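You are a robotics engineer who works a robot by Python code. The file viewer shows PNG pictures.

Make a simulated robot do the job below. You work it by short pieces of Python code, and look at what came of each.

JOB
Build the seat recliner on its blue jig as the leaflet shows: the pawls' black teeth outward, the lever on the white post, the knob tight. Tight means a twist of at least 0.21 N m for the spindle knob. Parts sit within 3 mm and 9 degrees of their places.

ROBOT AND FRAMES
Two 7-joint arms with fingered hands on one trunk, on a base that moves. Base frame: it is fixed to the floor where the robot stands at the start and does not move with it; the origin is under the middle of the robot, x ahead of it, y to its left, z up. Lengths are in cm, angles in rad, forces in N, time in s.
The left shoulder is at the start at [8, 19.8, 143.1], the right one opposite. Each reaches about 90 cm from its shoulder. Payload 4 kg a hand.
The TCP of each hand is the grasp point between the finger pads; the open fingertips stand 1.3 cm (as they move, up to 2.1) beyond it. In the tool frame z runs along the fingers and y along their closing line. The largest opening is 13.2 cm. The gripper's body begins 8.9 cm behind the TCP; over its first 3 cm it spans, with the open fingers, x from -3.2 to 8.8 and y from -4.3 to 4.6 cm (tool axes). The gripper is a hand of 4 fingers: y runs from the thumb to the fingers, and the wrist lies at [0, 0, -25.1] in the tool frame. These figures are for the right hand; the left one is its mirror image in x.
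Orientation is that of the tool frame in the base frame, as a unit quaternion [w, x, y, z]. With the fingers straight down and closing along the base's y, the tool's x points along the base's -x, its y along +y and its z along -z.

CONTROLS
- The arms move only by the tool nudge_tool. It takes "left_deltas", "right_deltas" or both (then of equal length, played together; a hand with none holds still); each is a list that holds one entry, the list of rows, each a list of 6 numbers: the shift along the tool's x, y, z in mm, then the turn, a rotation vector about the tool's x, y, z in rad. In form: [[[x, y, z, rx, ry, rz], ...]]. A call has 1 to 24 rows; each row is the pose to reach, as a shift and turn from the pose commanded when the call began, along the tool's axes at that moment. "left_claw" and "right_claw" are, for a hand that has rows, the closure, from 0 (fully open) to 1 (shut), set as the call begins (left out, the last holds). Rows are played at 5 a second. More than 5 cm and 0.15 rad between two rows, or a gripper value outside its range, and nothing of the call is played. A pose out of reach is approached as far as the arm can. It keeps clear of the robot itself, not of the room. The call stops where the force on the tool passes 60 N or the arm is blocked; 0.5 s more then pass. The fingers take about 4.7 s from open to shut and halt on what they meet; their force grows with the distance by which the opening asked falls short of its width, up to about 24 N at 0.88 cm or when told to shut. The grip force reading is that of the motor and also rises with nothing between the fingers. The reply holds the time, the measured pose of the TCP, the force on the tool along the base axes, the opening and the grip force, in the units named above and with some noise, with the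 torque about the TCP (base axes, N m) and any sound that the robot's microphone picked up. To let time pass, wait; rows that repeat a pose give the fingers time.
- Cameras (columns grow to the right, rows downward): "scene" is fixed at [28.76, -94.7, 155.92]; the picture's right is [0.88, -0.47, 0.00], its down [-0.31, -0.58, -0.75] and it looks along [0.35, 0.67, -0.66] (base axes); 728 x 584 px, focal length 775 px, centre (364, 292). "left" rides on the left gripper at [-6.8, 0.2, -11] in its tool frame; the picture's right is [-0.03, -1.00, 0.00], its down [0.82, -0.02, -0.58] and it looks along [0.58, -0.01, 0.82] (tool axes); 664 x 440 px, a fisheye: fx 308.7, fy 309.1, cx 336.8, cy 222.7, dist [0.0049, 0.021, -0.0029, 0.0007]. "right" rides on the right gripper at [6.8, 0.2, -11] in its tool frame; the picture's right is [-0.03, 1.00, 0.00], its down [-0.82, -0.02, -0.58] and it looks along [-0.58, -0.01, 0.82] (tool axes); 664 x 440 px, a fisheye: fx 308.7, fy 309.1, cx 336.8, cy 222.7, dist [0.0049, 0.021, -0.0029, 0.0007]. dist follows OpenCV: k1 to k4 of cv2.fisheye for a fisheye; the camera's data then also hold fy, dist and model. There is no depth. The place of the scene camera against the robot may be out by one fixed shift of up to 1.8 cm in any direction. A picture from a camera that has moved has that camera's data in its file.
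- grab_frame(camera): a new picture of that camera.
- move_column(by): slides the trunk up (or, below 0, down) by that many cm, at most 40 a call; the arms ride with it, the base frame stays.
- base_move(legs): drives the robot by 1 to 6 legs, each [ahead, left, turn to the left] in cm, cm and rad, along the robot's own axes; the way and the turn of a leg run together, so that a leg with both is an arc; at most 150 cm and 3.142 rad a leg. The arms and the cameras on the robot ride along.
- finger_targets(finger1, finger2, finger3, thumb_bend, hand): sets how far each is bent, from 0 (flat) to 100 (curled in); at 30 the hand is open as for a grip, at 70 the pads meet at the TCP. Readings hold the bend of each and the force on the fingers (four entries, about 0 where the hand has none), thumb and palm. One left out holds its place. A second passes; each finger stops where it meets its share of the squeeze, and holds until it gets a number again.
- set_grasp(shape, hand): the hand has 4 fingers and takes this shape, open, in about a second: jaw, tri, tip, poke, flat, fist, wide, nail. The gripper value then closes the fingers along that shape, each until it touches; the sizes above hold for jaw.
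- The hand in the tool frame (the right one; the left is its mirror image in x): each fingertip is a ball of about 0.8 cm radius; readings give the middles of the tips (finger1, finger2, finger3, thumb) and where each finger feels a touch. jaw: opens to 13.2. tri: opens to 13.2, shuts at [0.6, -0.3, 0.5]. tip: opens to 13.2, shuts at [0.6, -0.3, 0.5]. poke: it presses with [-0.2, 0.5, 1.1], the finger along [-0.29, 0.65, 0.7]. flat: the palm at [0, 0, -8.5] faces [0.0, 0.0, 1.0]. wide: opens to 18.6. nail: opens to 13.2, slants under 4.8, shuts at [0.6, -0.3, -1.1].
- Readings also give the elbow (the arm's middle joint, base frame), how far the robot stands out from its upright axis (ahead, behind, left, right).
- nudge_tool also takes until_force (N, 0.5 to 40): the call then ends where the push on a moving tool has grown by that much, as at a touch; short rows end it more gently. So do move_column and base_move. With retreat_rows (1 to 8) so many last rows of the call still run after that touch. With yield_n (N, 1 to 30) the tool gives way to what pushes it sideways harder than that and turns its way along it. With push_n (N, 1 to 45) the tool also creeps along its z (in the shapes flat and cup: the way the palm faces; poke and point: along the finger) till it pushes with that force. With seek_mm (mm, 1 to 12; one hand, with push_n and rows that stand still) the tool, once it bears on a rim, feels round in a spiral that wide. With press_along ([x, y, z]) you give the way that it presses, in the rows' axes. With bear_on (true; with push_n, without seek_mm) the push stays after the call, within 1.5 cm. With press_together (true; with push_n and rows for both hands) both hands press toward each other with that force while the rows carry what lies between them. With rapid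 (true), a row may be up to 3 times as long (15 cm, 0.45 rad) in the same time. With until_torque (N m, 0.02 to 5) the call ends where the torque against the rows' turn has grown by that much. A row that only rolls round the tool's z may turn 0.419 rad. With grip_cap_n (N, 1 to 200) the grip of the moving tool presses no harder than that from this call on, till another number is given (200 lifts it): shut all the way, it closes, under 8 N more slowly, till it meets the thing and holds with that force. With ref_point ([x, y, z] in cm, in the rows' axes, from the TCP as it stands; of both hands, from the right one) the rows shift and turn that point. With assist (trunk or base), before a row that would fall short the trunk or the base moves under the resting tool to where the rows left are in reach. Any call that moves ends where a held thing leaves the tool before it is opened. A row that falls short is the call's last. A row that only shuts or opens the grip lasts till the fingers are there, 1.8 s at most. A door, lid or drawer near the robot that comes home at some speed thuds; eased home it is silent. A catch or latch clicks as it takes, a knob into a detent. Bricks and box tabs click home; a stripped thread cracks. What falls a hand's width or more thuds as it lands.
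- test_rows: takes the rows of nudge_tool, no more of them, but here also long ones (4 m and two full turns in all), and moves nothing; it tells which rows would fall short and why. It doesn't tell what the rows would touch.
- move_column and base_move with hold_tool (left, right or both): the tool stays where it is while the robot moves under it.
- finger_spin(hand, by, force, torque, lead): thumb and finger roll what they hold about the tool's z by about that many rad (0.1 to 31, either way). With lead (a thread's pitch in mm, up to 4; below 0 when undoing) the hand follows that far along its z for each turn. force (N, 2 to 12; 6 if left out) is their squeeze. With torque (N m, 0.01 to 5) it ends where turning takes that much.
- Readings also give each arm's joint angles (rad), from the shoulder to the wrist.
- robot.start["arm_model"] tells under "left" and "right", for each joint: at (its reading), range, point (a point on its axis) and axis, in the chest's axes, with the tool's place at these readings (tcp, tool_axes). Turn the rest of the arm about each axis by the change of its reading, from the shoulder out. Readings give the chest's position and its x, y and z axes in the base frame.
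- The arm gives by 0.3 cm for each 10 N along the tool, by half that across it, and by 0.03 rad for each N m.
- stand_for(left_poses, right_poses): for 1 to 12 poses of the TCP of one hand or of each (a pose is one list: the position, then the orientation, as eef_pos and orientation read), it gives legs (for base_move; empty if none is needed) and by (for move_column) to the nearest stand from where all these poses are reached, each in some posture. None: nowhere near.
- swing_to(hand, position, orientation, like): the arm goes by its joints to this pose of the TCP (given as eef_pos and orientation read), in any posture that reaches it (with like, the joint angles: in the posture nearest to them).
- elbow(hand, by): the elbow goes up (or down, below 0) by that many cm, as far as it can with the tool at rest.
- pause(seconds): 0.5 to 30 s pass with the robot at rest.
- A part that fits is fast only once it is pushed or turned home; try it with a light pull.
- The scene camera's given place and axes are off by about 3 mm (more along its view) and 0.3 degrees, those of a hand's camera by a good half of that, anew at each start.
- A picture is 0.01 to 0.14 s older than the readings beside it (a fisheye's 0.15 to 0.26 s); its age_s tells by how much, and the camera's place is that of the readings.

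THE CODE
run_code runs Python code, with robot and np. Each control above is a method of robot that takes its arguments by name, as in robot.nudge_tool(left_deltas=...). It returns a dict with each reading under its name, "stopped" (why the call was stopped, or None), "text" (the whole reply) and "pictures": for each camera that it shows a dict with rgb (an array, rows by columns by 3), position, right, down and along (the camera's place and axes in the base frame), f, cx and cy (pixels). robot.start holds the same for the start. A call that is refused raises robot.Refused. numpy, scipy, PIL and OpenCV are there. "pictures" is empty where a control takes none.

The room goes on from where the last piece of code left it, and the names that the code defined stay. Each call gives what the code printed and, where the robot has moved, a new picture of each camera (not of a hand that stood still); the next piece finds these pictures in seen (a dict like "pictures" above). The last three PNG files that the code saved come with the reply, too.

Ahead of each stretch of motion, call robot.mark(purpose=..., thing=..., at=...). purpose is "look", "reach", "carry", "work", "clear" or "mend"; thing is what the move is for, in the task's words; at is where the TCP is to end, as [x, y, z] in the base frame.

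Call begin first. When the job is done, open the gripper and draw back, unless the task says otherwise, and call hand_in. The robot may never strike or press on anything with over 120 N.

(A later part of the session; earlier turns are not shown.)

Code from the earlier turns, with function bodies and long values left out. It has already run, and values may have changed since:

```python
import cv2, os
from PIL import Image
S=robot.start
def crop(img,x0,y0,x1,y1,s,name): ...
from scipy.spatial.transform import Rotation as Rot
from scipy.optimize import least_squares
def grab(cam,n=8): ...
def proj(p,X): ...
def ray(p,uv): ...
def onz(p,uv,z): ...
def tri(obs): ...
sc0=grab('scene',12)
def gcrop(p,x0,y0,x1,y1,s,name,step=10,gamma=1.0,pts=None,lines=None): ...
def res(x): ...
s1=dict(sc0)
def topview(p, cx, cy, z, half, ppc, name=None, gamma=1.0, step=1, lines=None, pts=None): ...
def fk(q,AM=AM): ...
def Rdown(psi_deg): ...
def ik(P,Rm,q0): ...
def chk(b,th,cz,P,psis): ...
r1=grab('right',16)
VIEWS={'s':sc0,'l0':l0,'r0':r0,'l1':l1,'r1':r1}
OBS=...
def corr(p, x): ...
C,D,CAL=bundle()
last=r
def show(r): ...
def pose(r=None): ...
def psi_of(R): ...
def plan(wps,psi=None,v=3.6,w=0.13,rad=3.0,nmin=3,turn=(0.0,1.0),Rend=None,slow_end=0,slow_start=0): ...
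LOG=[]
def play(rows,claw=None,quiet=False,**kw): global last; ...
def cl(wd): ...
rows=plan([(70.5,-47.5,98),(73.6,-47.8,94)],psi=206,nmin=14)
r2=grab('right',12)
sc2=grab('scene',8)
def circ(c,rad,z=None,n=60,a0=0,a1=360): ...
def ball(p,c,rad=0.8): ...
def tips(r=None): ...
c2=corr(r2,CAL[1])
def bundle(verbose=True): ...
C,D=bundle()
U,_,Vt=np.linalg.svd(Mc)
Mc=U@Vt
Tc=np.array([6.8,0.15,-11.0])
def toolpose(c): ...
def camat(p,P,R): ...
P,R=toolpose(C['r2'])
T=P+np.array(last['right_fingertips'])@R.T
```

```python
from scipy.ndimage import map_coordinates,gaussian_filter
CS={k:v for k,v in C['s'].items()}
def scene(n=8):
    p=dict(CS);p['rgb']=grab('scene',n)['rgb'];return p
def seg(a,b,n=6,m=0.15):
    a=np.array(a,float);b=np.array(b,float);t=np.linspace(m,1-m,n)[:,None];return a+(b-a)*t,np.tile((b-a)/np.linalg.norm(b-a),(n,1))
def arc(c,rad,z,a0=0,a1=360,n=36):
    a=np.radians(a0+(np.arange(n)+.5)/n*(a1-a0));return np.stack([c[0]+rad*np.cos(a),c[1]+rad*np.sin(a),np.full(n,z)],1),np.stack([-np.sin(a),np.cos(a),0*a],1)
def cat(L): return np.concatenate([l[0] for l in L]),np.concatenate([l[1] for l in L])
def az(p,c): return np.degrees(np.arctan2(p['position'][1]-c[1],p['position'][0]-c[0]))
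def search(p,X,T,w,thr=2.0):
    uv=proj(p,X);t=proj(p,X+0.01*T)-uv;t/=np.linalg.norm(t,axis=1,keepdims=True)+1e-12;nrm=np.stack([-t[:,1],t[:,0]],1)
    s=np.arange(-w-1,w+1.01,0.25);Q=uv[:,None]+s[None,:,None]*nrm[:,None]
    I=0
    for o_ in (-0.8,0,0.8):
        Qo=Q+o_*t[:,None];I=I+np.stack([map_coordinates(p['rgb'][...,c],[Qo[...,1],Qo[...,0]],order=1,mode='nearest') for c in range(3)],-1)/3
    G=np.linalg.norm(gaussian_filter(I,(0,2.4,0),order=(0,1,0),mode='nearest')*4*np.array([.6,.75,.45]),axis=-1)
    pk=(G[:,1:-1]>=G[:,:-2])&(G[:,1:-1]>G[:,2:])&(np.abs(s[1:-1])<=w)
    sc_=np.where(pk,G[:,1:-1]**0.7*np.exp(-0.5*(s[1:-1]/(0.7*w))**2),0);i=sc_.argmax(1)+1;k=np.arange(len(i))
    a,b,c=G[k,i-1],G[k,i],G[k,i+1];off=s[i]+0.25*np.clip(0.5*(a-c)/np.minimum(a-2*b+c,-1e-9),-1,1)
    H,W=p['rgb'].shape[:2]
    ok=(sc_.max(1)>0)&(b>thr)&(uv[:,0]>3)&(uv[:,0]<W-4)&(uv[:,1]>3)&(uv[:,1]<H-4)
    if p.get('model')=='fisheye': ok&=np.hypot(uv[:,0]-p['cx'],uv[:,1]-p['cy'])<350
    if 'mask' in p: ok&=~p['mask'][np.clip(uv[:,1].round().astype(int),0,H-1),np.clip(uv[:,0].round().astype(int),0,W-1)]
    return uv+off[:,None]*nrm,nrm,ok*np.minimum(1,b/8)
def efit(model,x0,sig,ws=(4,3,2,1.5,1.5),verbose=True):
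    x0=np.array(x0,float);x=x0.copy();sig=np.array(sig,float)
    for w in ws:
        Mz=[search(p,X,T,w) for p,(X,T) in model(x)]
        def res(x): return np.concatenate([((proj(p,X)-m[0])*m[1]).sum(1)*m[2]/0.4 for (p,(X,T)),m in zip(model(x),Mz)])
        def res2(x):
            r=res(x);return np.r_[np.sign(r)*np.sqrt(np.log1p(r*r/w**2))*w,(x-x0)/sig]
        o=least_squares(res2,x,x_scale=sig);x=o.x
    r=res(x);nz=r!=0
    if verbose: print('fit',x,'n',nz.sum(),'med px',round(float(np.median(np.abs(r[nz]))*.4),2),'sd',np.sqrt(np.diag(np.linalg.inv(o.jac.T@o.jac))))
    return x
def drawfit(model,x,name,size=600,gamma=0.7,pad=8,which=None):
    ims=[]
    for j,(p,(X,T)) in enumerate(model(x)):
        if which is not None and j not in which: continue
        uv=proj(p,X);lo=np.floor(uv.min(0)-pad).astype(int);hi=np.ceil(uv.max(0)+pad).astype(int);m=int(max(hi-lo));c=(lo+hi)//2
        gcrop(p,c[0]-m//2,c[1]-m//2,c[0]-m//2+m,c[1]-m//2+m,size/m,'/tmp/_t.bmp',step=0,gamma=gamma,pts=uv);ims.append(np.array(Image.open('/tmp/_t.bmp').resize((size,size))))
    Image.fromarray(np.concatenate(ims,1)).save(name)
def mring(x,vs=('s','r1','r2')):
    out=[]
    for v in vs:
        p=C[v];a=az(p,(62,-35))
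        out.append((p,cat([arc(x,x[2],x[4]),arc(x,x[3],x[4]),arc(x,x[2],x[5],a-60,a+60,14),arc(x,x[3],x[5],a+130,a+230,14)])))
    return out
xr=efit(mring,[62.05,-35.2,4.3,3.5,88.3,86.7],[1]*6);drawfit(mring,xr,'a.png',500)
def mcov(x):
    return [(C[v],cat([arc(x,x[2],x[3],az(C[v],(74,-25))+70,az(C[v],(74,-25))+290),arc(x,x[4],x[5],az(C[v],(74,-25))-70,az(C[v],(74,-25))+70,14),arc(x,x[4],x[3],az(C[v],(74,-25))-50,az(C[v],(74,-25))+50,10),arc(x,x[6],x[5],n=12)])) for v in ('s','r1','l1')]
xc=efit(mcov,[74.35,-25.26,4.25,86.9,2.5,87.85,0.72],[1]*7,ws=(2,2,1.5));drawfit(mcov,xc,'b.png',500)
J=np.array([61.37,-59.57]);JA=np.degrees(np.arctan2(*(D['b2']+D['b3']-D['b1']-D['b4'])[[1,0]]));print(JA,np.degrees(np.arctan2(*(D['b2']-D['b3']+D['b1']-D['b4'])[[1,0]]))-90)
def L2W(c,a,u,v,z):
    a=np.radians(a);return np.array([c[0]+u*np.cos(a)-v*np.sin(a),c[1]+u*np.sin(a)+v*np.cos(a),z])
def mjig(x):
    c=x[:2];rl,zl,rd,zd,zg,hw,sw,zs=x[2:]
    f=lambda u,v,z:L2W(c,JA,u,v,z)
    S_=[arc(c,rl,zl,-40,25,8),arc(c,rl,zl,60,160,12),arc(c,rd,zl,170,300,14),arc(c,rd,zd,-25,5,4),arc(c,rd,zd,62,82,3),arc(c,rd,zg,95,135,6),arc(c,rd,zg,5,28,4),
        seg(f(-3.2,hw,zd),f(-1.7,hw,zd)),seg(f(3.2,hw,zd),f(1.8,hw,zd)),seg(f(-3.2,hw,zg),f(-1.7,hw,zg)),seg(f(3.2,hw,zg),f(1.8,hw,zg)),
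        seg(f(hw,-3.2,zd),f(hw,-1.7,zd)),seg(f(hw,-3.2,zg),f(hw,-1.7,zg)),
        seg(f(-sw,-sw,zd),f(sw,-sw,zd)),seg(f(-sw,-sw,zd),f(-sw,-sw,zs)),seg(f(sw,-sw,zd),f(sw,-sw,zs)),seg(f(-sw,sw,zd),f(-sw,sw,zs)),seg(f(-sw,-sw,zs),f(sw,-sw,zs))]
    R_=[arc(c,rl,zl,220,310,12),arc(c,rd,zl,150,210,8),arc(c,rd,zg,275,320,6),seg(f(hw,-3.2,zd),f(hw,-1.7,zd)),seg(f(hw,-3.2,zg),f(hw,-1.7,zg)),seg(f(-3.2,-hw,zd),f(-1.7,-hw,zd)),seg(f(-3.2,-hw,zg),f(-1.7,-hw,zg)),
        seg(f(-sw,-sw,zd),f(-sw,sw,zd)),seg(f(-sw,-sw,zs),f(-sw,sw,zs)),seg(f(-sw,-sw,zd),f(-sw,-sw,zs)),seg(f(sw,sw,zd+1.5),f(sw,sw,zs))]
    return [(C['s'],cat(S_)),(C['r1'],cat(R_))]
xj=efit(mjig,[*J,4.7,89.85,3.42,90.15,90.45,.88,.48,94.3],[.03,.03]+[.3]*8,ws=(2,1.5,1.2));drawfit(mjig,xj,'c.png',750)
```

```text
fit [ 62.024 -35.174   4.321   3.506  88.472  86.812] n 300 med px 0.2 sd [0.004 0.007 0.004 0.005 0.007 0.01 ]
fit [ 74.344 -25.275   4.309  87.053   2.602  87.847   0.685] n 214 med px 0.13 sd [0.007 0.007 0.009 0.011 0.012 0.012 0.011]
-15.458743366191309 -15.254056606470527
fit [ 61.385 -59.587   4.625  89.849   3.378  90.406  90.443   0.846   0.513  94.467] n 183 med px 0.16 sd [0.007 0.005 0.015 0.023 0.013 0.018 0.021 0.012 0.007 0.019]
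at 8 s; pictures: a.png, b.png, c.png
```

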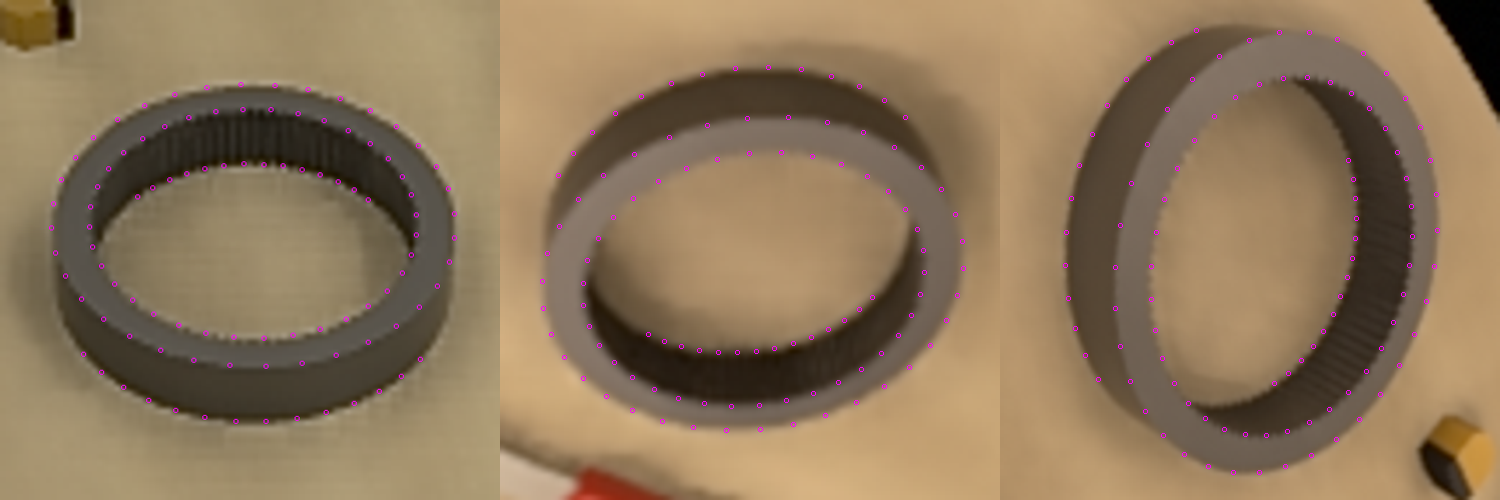

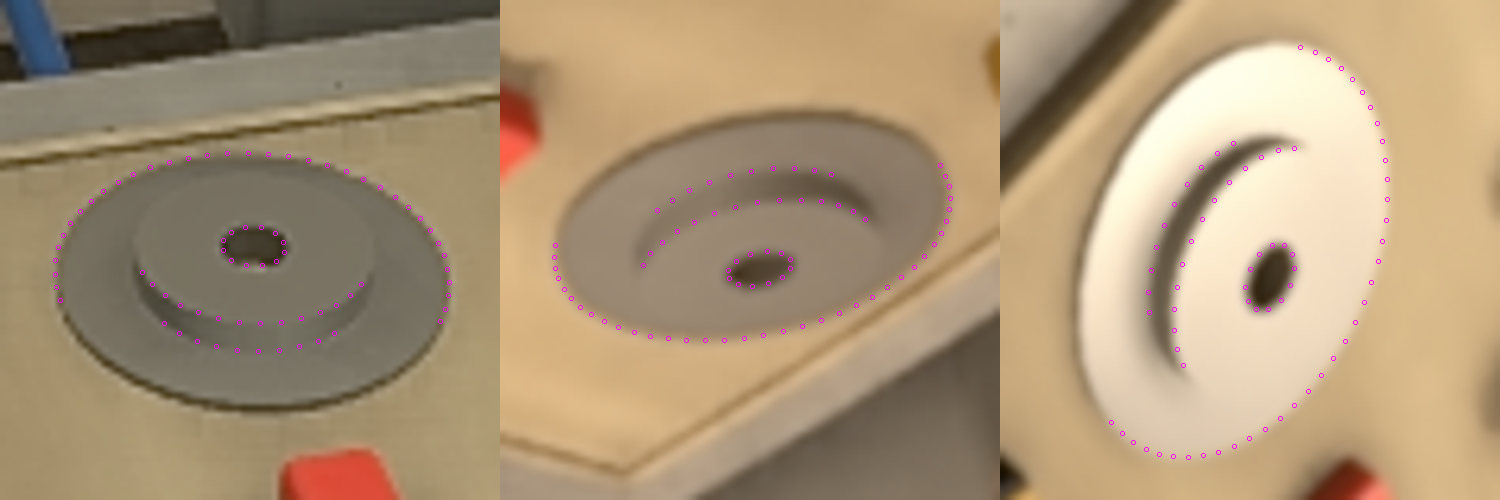

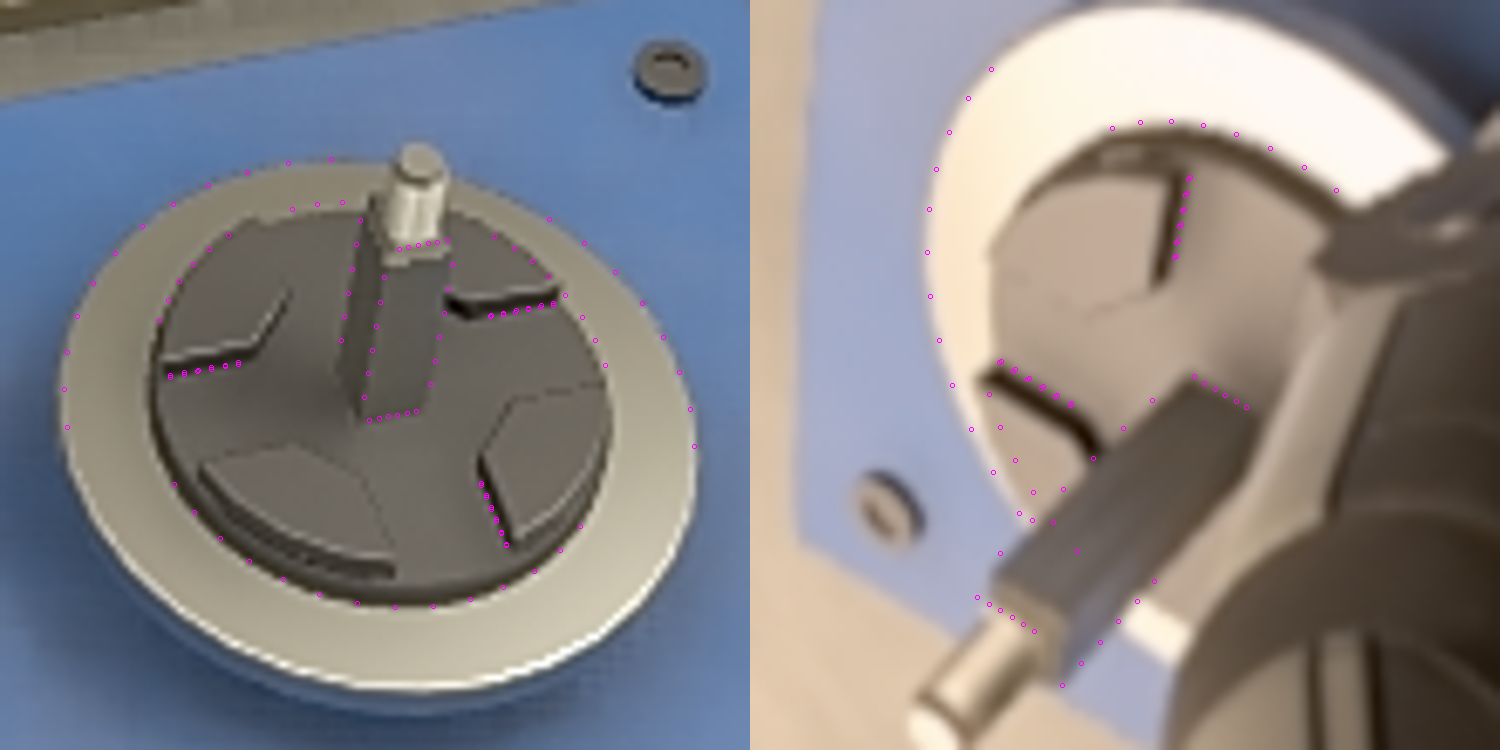

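```python
JA=-15.37;ZT=86.83
xj=efit(mjig,[*J,4.65,89.95,3.42,90.38,90.75,.88,.48,94.3],[.03,.03]+[.3]*8,ws=(1.5,1.2,1.2));drawfit(mjig,xj,'c.png',750)
EST=toolpose(C['r2'])
def rpose(r=None):
    r=r or last;q=r['right_orientation']
    return np.array(r['right_eef_pos'],float),Rot.from_quat([q[1],q[2],q[3],q[0]]).as_matrix()
def pose(): return EST[0].copy(),EST[1].copy()
def show(r):
    print('t',r['time_s'],'stopped',r['stopped'],{k[6:] if k.startswith('right_') else k:r[k] for k in r if (k.startswith('right_') or k not in S) and k not in('right_elbow','right_shape')})
def play(rows,claw=None,quiet=False,**kw):
    global last,EST
    if claw is not None: kw['right_claw']=float(claw)
    P0,R0=pose();Pr,Rr=rpose()
    r=robot.nudge_tool(right_deltas=[rows],**kw);last=r;LOG.append(r)
    e=np.array(rows[-1]);EST=(P0+R0@e[:3]/10,R0@Rot.from_rotvec(e[3:]).as_matrix())
    dm=rpose()[0]-Pr
    if r['stopped'] or 'push_n' in kw or 'yield_n' in kw or np.linalg.norm(P0+dm-EST[0])>0.6: EST=(P0+dm,rpose()[1])
    if not quiet: print(len(rows),'rows; asked',R0@e[:3]/10,'read',dm,'EST',EST[0]);show(r)
    return r
def tcp_for(pt,psi,off): return np.array(pt,float)-Rdown(psi)@np.array(off,float)
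g=tcp_for([D['cam'][0],D['cam'][1],ZT+0.95],206,[1.8,0,0.5]);print(g)
robot.mark(purpose='reach',thing='cam',at=g.tolist())
play(plan([g+[0,0,2.5],g],psi=206,v=1.5));
```

```text
fit [ 61.39  -59.591   4.679  89.718   3.29   90.355  90.756   0.896   0.506  94.459] n 188 med px 0.2 sd [0.007 0.005 0.013 0.023 0.012 0.017 0.02  0.012 0.007 0.019]
[ 75.554 -46.843  88.28 ]
7 rows; asked [ 1.894  1.306 -5.586] read [ 2.03  1.39 -5.47] EST [ 75.554 -46.843  88.28 ]
t 9.4 stopped None {'eef_pos': [75.5, -46.54, 88.6], 'orientation': [0.002, -0.227, 0.974, -0.001], 'force': [-0.1, 0.3, 2.8], 'moment': [-0.05, -0.09, 0.01], 'width': 4.44, 'gripper_force': 0.0, 'bend': [57.0, 57.0, 57.0, 56.0], 'finger forces': [0.0, 0.0, 3.1, 0.1, 0.0, 0.1], 'fingertips': [[1.78, 3.06, 0.44], [-1.81, 2.99, 0.5], [-1.77, -2.89, 0.49], [1.84, -3.0, 0.51]], 'touch': [None, None, [-1.99, -3.0, 1.41], None], 'joint angles': [0.635, 0.379, 0.246, 0.99, 2.501, 1.963, 0.18], "right joints allow a turn about the tool's z of": [2.793, -3.316]}
at 9 s; pictures: scene, right, c.png
```

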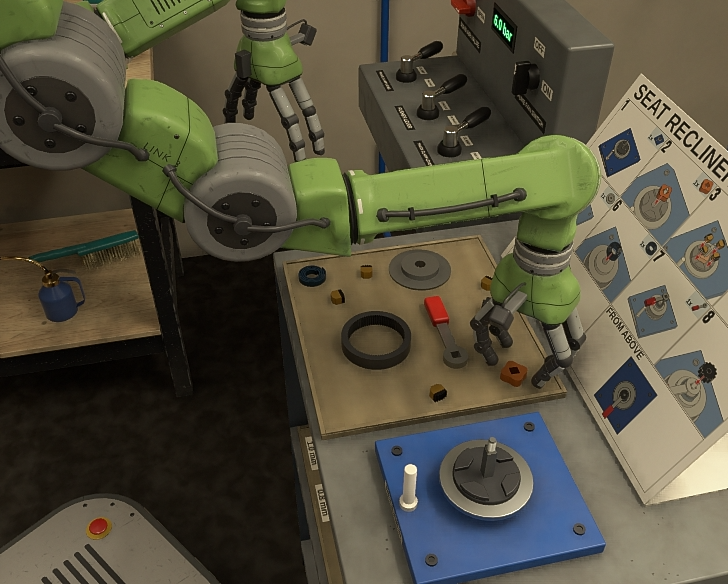

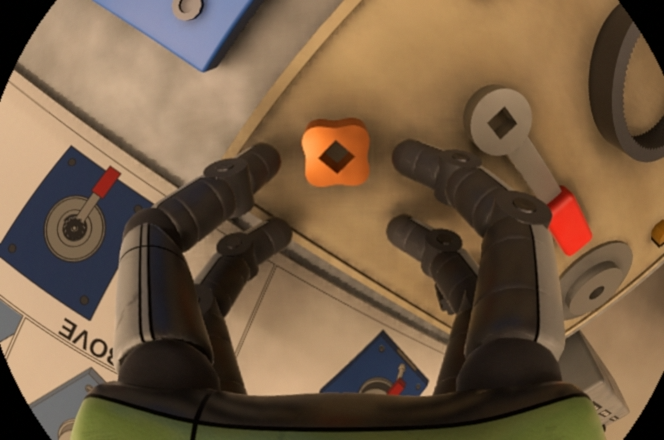

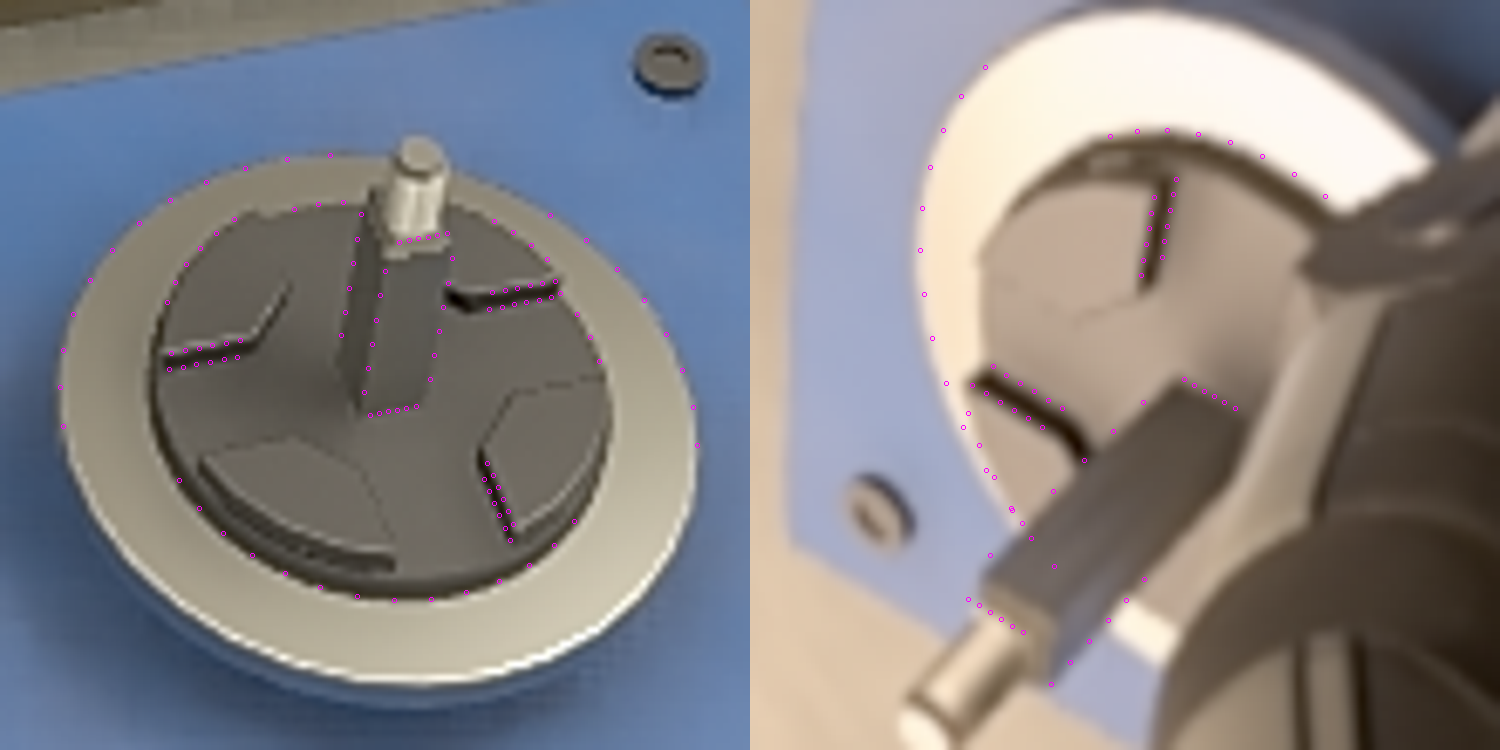

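```python
def square(c,a,h,z,n=4):
    f=lambda u,v:L2W(c,a,u,v,z);k=[(-h,-h),(h,-h),(h,h),(-h,h)]
    return cat([seg(f(*k[i]),f(*k[(i+1)%4]),n,0.2) for i in range(4)])
def fingermask(p,r=None,grow=1.0):
    r=r or last;c=camat(p,np.zeros(3),np.eye(3));m=np.zeros(p['rgb'].shape[:2],np.uint8);m[388:]=1
    for t in np.array(r['right_fingertips']):
        s=np.sign(t[1]);yk=3.3+0.53*abs(t[1])+0.4*(0.5-t[2])
        ch=[t,np.array([t[0],s*yk,-3.3]),np.array([t[0],s*3.3,-8.5])]
        for a,b,ra,rb in ((ch[0],ch[1],1.0,1.55),(ch[1],ch[2],1.55,1.5)):
            for u in np.linspace(0,1,12): cv2.fillPoly(m,[ball(c,a+(b-a)*u,(ra+(rb-ra)*u)*grow).round().astype(np.int32)],1)
    return m>0
def hand(n=8):
    p=grab('right',n);p['mask']=fingermask(p);return p
def adj(P,R,x): return P+x[:3],Rot.from_rotvec(x[3:6]).as_matrix()@R
def locate(p,feat,ws=(7,5,3,2,1.5),name='a.png',setest=True,P0=None):
    global EST
    P0=pose()[0] if P0 is None else P0;R0=toolpose(p)[1];F_=feat(camat(p,P0,R0))
    m=lambda x:[(camat(p,*adj(P0,R0,x)),F_)]
    x=efit(m,np.zeros(6),[.25]*3+[.003]*3,ws=ws);P,R=adj(P0,R0,x);c=camat(p,P,R)
    print('TCP',P,'psi',round(psi_of(R),2),'tilt',R[:2,2],'minus reading',P-rpose()[0],P-toolpose(p)[0])
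    if setest: EST=(P,R)
    if name:
        uv=proj(c,F_[0]);im=p['rgb'].copy();e=cv2.morphologyEx(p['mask'].astype(np.uint8),cv2.MORPH_GRADIENT,np.ones((2,2)))>0;im[e]=(0,160,255)
        gcrop(im,60,0,664,330,2.4,name,step=0,gamma=0.8,pts=uv)
    return c
def mlev(x): return [(C[v],cat([square(x,x[3],x[4],x[2]),arc(x,x[5],x[2],x[3]+125,x[3]+415,24)])) for v in ('s','r1','r2')]
xl=efit(mlev,[*D['lever'],-15.4,.53,1.55],[.1,.1,.1,5,.1,.2],ws=(2,1.5,1.2))
def mcam(x): return [(C[v],square(x,x[3],x[4],x[2],6)) for v in ('s','r1','r2')]
xm=efit(mcam,[*D['cam'],-18,.53],[.1,.1,.1,5,.1],ws=(2,1.5,1.2))
ON={'cam','lever','ring','cover'}
def ftray(p):
    a=az(p,xr);L=[]
    if 'ring' in ON: L+=[arc(xr,xr[2],xr[4]),arc(xr,xr[3],xr[4])]
    if 'lever' in ON: L+=[square(xl,xl[3],xl[4],xl[2]),arc(xl,xl[5],xl[2],xl[3]+125,xl[3]+415,24)]
    if 'cam' in ON: L+=[square(xm,xm[3],xm[4],xm[2],6)]
    if 'cover' in ON: L+=[arc(xc,xc[2],xc[3],az(p,xc)+70,az(p,xc)+290,24),arc(xc,xc[6],xc[5],n=12)]
    L+=[arc(D[b],0.62,D[b][2],n=16) for b in ('b1','b2')]
    return cat(L)
r3=hand();c3=locate(r3,ftray)
P,R=pose();print('cam in tool',R.T@(xm[:3]-P))
```

```text
fit [ 69.332 -41.993  87.642 -15.384   0.52    1.513] n 116 med px 0.12 sd [0.007 0.009 0.012 1.394 0.006 0.006]
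fit [ 73.954 -47.614  87.791 -17.392   0.515] n 72 med px 0.15 sd [0.012 0.008 0.022 1.223 0.005]
fit [ 0.054  0.066  0.109 -0.001  0.006  0.003] n 129 med px 0.18 sd [0.004 0.005 0.011 0.001 0.001 0.   ]
TCP [ 75.608 -46.777  88.389] psi 206.46 tilt [-0.002 -0.002] minus reading [ 0.108 -0.237 -0.211] [ 0.169  0.063 -0.004]
cam in tool [ 1.852 -0.012  0.603]
at 9 s; pictures: a.png
```

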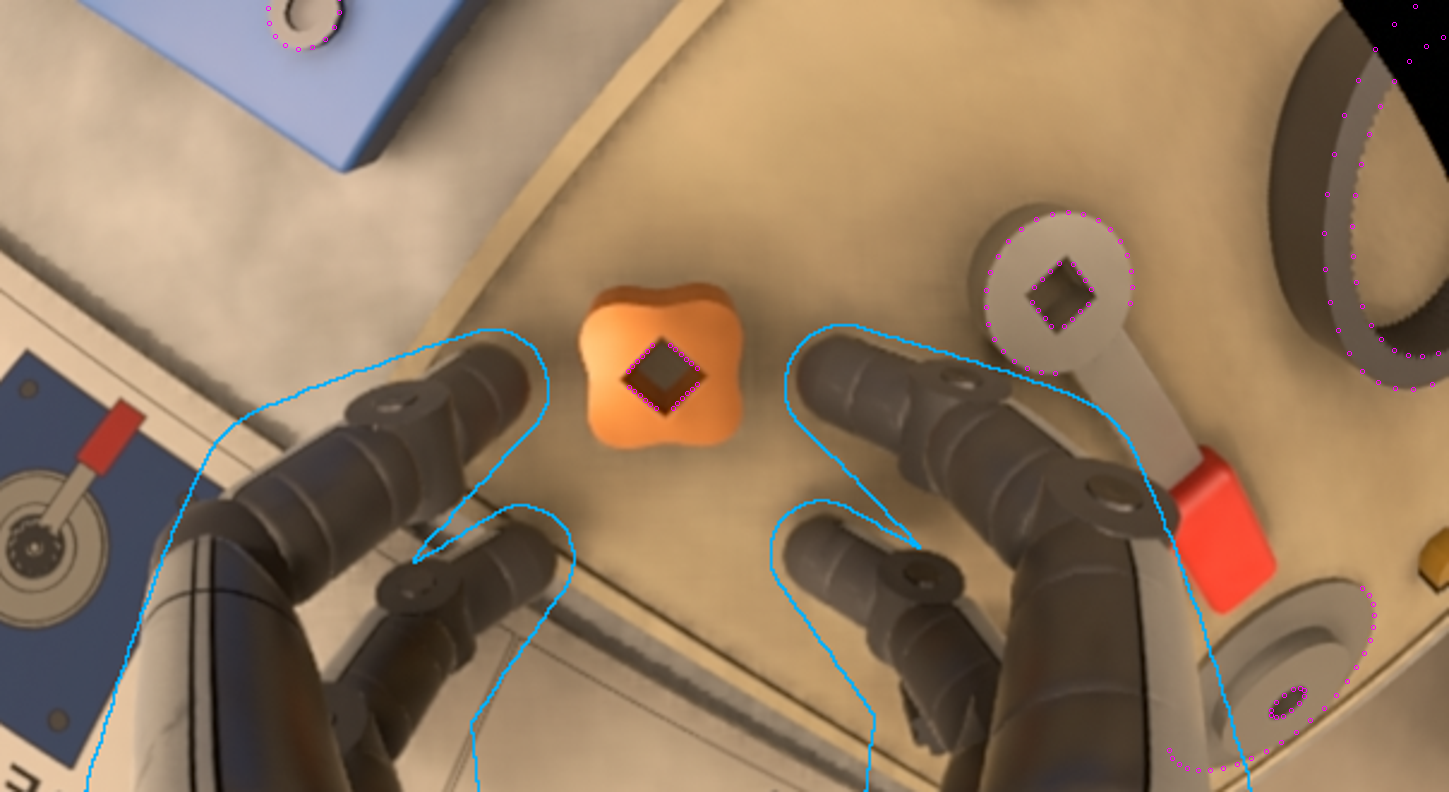

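```python
def Rt(psi,tilt): return Rdown(psi)@Rot.from_rotvec([0,-tilt,0]).as_matrix()
PIN=np.array([1.8,0,0.5])
def about(pt,rv,shift=(0,0,0)):
    pt=np.array(pt,float);return np.r_[(pt-Rot.from_rotvec(rv).apply(pt)+shift)*10,rv].tolist()
EST=(EST[0]-[0,0,0.09],EST[1])
r=play([about(PIN,[0,-0.03,0],[0.02,0,0.0]),about(PIN,[0,-0.06,0],[0.04,0,0.05])],claw=cl(3.1))
r=play([[0]*6]*5,claw=1,grip_cap_n=12)
```

```text
2 rows; asked [-0.065 -0.033  0.057] read [-0.24 -0.14 -0.08] EST [ 75.542 -46.81   88.356]
t 10.3 stopped None {'eef_pos': [75.26, -46.68, 88.52], 'orientation': [0.026, -0.227, 0.974, 0.006], 'force': [0.2, 0.4, -0.3], 'moment': [0.03, 0.01, 0.01], 'width': 2.96, 'gripper_force': 0.0, 'bend': [64.0, 64.0, 63.0, 61.0], 'finger forces': [1.7, 0.1, 0.1, 0.0, 1.7, 0.0], 'fingertips': [[1.82, 1.77, 0.31], [-1.81, 1.85, 0.31], [-1.85, -2.03, 0.36], [1.84, -2.11, 0.4]], 'touch': [[1.89, 1.18, 0.35], None, None, [1.98, -1.37, 0.37]], 'joint angles': [0.654, 0.337, 0.257, 1.038, 2.546, 1.941, 0.175], "right joints allow a turn about the tool's z of": [2.793, -3.142]}
5 rows; asked [0. 0. 0.] read [ 0.05 -0.02  0.03] EST [ 75.542 -46.81   88.356]
t 13.4 stopped None {'left_mean force': [-0.06, -0.01, -0.04], 'eef_pos': [75.31, -46.7, 88.55], 'orientation': [0.026, -0.227, 0.974, 0.006], 'force': [0.4, -0.2, 0.9], 'mean force': [-0.03, -0.16, 0.1], 'moment': [0.02, 0.0, -0.02], 'width': 1.35, 'gripper_force': 8.6, 'bend': [64.0, 71.0, 71.0, 63.0], 'finger forces': [6.4, 0.0, 0.0, 0.0, 6.2, 0.0], 'fingertips': [[1.82, 1.84, 0.48], [-1.78, 0.47, 0.56], [-1.75, -0.53, 0.51], [1.83, -1.91, 0.53]], 'touch': [[1.84, 1.22, 0.41], None, None, [1.86, -1.24, 0.48]], 'joint angles': [0.654, 0.337, 0.257, 1.038, 2.546, 1.941, 0.173], "right joints allow a turn about the tool's z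 of": [2.793, -3.142]}
at 13 s; pictures: scene, right
```

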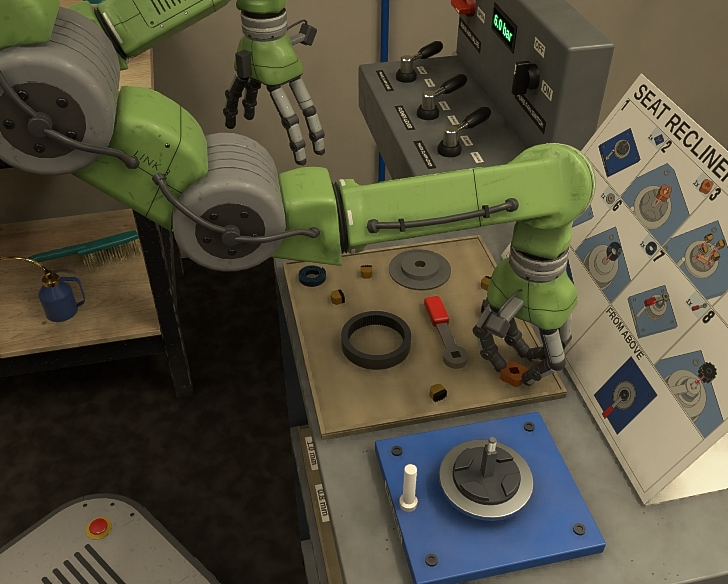

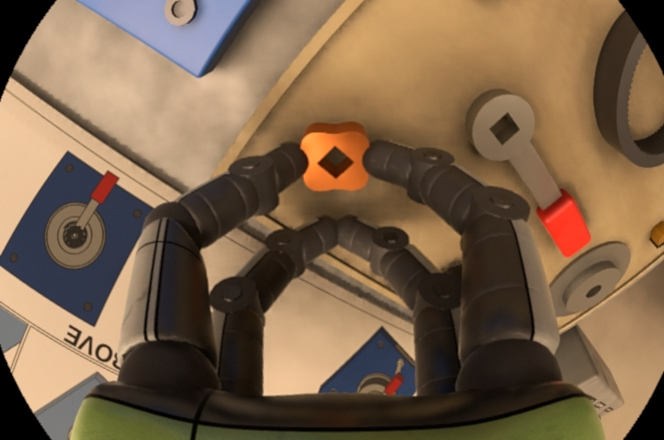

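```python
r4=hand();ON.discard('cam');c4=locate(r4,ftray);s4=scene()
P,R=pose()
m=lambda x:[(c4,square(x,x[3],xm[4],x[2],6)),(s4,square(x,x[3],xm[4],x[2],6))]
x=efit(m,xm[:4],[.2,.2,.1,5],ws=(3,2,1.5));print('cam in tool',R.T@(x[:3]-P));drawfit(m,x,'b.png',600,pad=25)
for t in last['right_touch']:
    if t: print(P+R@t)
```

```text
fit [-0.11  -0.028 -0.113 -0.001  0.003  0.003] n 102 med px 0.16 sd [0.004 0.006 0.012 0.001 0.001 0.   ]
TCP [ 75.432 -46.838  88.244] psi 206.46 tilt [0.044 0.021] minus reading [ 0.122 -0.138 -0.306] [ 0.13   0.009 -0.073]
fit [ 73.929 -47.629  87.793 -18.227] n 48 med px 0.2 sd [0.016 0.009 0.032 1.019]
cam in tool [ 1.718 -0.039  0.367]
[ 73.261 -46.556  87.743]
[ 74.342 -48.766  87.674]
at 13 s; pictures: a.png, b.png
```

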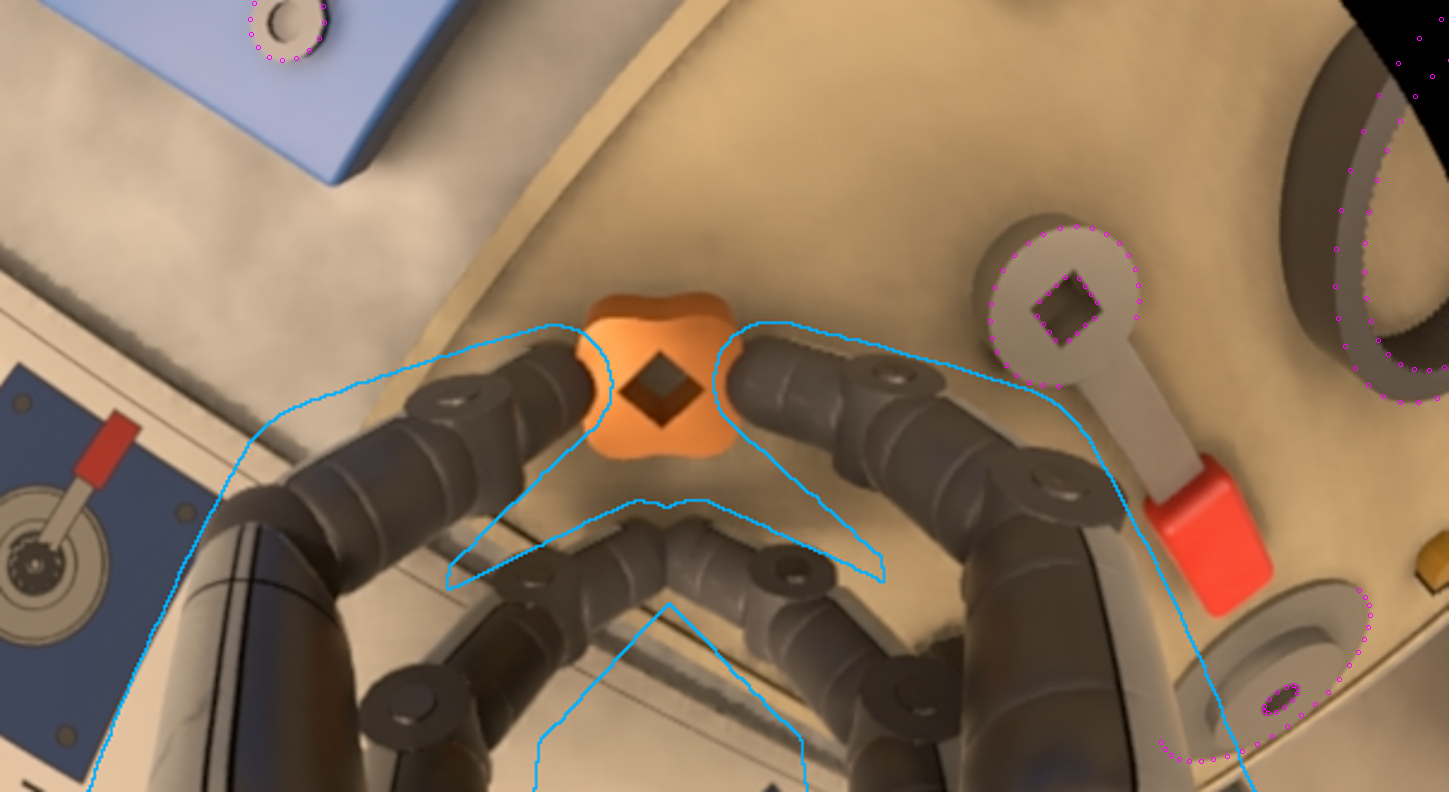

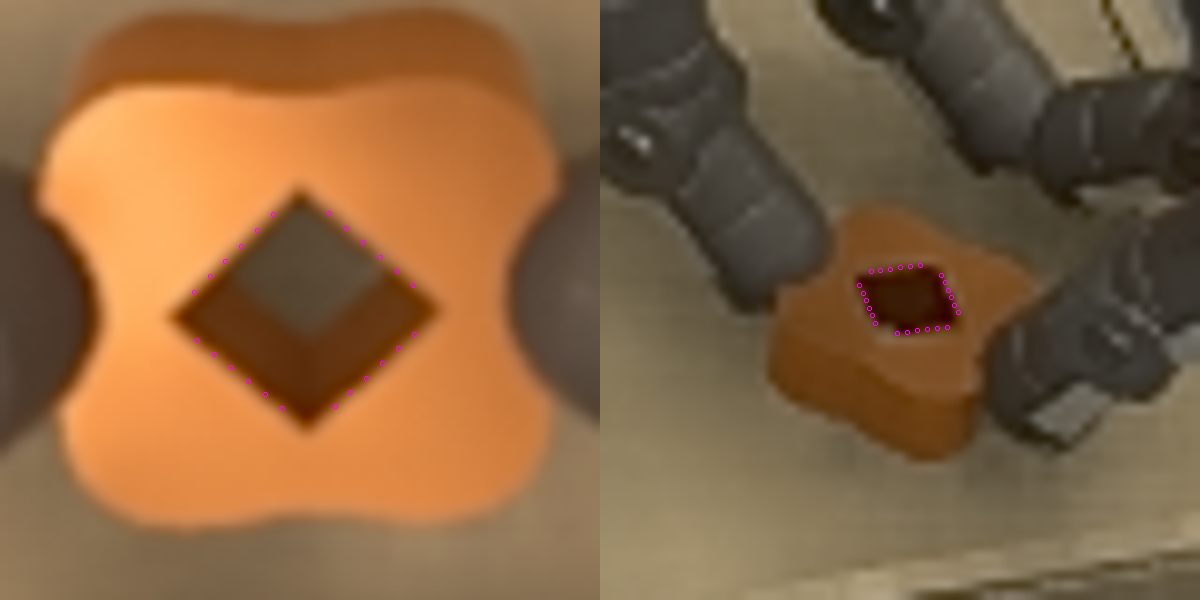

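```python
J=np.array([61.385,-59.585])
def Rz(a): return Rot.from_euler('z',a,degrees=True).as_matrix()
def hold(pt,yaw,Ro=None):
    global HELD
    P,R=pose();HELD=(R.T@(np.array(pt)-P),R.T@(Rz(yaw) if Ro is None else Ro))
def want(pt,yaw):
    R=Rz(yaw)@HELD[1].T;return np.array(pt,float)-R@HELD[0],R
def psi_u(R):
    a=psi_of(R);return a+360 if a<40 else a
hold(x[:3],x[3])
g,Rg=want([*J,97.3],JA);P,R=pose();print(g,psi_of(Rg))
robot.mark(purpose='carry',thing='cam',at=want([*J,91.7],JA)[0].tolist())
r=play(plan([[P[0]-0.5,P[1],99.0],[g[0],g[1],99.0],g],psi=psi_u(Rg),Rend=Rg,v=3.0,rad=4,slow_start=1.5,turn=(0.2,0.9)))
```

```text
[ 62.846 -58.72   97.751] 209.31432638719437
14 rows; asked [-12.586 -11.882   9.507] read [-12.77 -11.6    9.19] EST [ 62.846 -58.72   97.751]
t 16.7 stopped None {'eef_pos': [62.54, -58.3, 97.74], 'orientation': [0.028, -0.25, 0.968, 0.005], 'force': [0.4, 0.8, -0.3], 'moment': [0.03, -0.04, 0.02], 'width': 1.27, 'gripper_force': 12.4, 'bend': [65.0, 71.0, 71.0, 63.0], 'finger forces': [10.3, 0.0, 0.1, 0.1, 10.3, 0.0], 'fingertips': [[1.83, 1.73, 0.56], [-1.78, 0.47, 0.56], [-1.75, -0.53, 0.51], [1.81, -1.75, 0.43]], 'touch': [[1.89, 1.29, 0.51], None, None, [1.93, -1.24, 0.55]], 'joint angles': [1.014, -0.017, 0.682, 1.271, 2.246, 2.452, -0.531], "right joints allow a turn about the tool's z of": [3.665, -2.618]}
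at 17 s; pictures: scene, right
```

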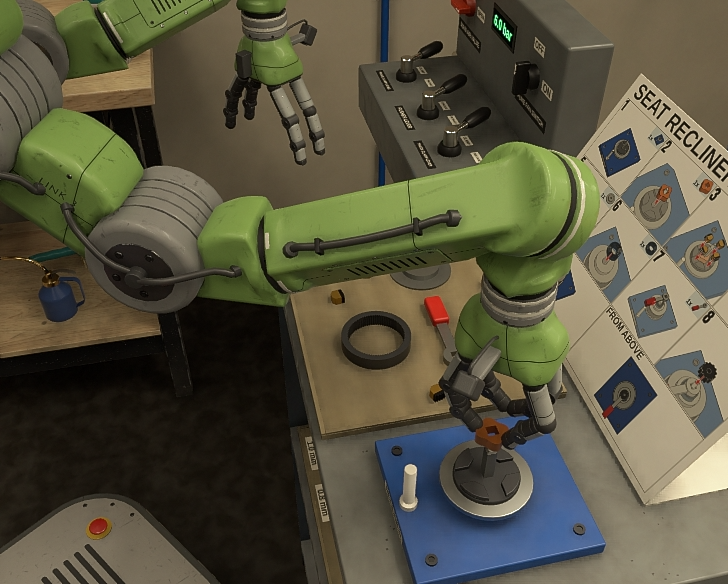

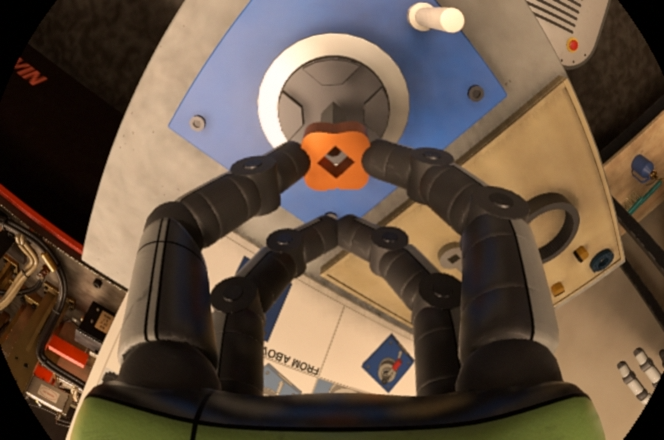

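```python
r5=hand();s5=scene()
jf=lambda u,v,z:L2W(J,JA,u,v,z)
JP=np.array([9.44,8.43,87.63,4.63,89.9,0.6,87.88,0.6,93.45,8.04])
def fjig(p,k=None,disc=True,post=True):
    hx,hy,zj,rl,zl,rb,zb,rp,zp,up=JP if k is None else k
    L=[];cs=[(-hx,-hy),(hx,-hy),(hx,hy),(-hx,hy)]
    for i in range(4):
        a,b=jf(*cs[i],zj),jf(*cs[(i+1)%4],zj);L.append(seg(a,b,20,0.04))
    for u in(-1,1):
        for v in (-1,1):
            c=jf(7.535*u,6.52*v,zb);L.append(arc(c,rb,zb,az(p,c)+70,az(p,c)+290,10))
    if disc: L.append(arc(J,rl,zl,n=60) if np.linalg.norm(p['position'][:2]-J)<9 else arc(J,rl,zl,az(p,J)+70,az(p,J)+290,40))
    if post: L.append(arc(jf(-up,0,0),rp,zp,n=20))
    return cat(L)
def addmask(p,c,pts,grow=4):
    m=np.zeros(p['rgb'].shape[:2],np.uint8);cv2.fillPoly(m,[cv2.convexHull(proj(c,pts).round().astype(np.int32))],1)
    p['mask']=p.get('mask',False)|(cv2.dilate(m,np.ones((2*grow+1,2*grow+1)))>0)
def cyl(c,rad,z0,z1): return np.r_[circ(c,rad,z0),circ(c,rad,z1)]
def heldpos():
    P,R=pose();return P+R@HELD[0]
h=heldpos();addmask(r5,camat(r5,*pose()),cyl(h,1.65,h[2]-1,h[2]))
c5=locate(r5,fjig)
P0,R0=pose();C['r1']['mask']=fingermask(r1,S)
def mj2(x):
    c=camat(r5,*adj(P0,R0,x[:6]));return [(c,fjig(c,x[6:])),(CS,fjig(CS,x[6:])),(C['r1'],fjig(C['r1'],x[6:]))]
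x=efit(mj2,np.r_[np.zeros(6),JP],[.2]*3+[.003]*3+[.1]*10,ws=(1.5,1.2));JP=x[6:]
c5=locate(r5,fjig,ws=(2,1.5))
def nomask(c): return {k:v for k,v in c.items() if k!='mask'}
m=lambda x:[(nomask(c5),square(x,x[3],xm[4],x[2],6)),(s5,square(x,x[3],xm[4],x[2],6))]
x=efit(m,[*heldpos(),JA],[.2,.2,.2,5],ws=(3,2,1.5));P,R=pose();print('cam in tool',R.T@(x[:3]-P),'off',x[:2]-J);drawfit(m,x,'b.png',600,pad=30)
topview(c5,*J,90.75,5,100,'c.png',gamma=0.7,lines=[[jf(-3.5,.88,0),jf(3.5,.88,0)],[jf(-3.5,-.88,0),jf(3.5,-.88,0)],[jf(.88,-3.5,0),jf(.88,3.5,0)],[jf(-.88,-3.5,0),jf(-.88,3.5,0)]])
```

```text
fit [-0.116  0.091 -0.251  0.01   0.001  0.002] n 116 med px 0.29 sd [0.013 0.01  0.01  0.001 0.001 0.001]
TCP [ 62.73  -58.629  97.5  ] psi 208.93 tilt [0.049 0.031] minus reading [ 0.19  -0.329 -0.24 ] [ 0.029 -0.092 -0.188]
fit [ 0.015 -0.043 -0.003  0.003  0.002 -0.001  9.465  8.495 87.565  4.656 89.782  0.605 87.833  0.598 93.42   8.016] n 410 med px 0.15 sd [0.014 0.011 0.014 0.001 0.001 0.001 0.005 0.006 0.008 0.006 0.017 0.008 0.017 0.004 0.01  0.007]
fit [-0.002 -0.032 -0.02   0.011  0.    -0.001] n 115 med px 0.13 sd [0.011 0.01  0.01  0.001 0.001 0.001]
TCP [ 62.729 -58.662  97.48 ] psi 208.8 tilt [0.049 0.032] minus reading [ 0.189 -0.362 -0.26 ] [ 0.027 -0.125 -0.208]
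fit [ 61.193 -59.536  97.141 -15.698] n 48 med px 0.18 sd [0.018 0.011 0.036 0.943]
cam in tool [ 1.784 -0.028  0.235] off [-0.192  0.049]
at 17 s; pictures: a.png, b.png, c.png
```

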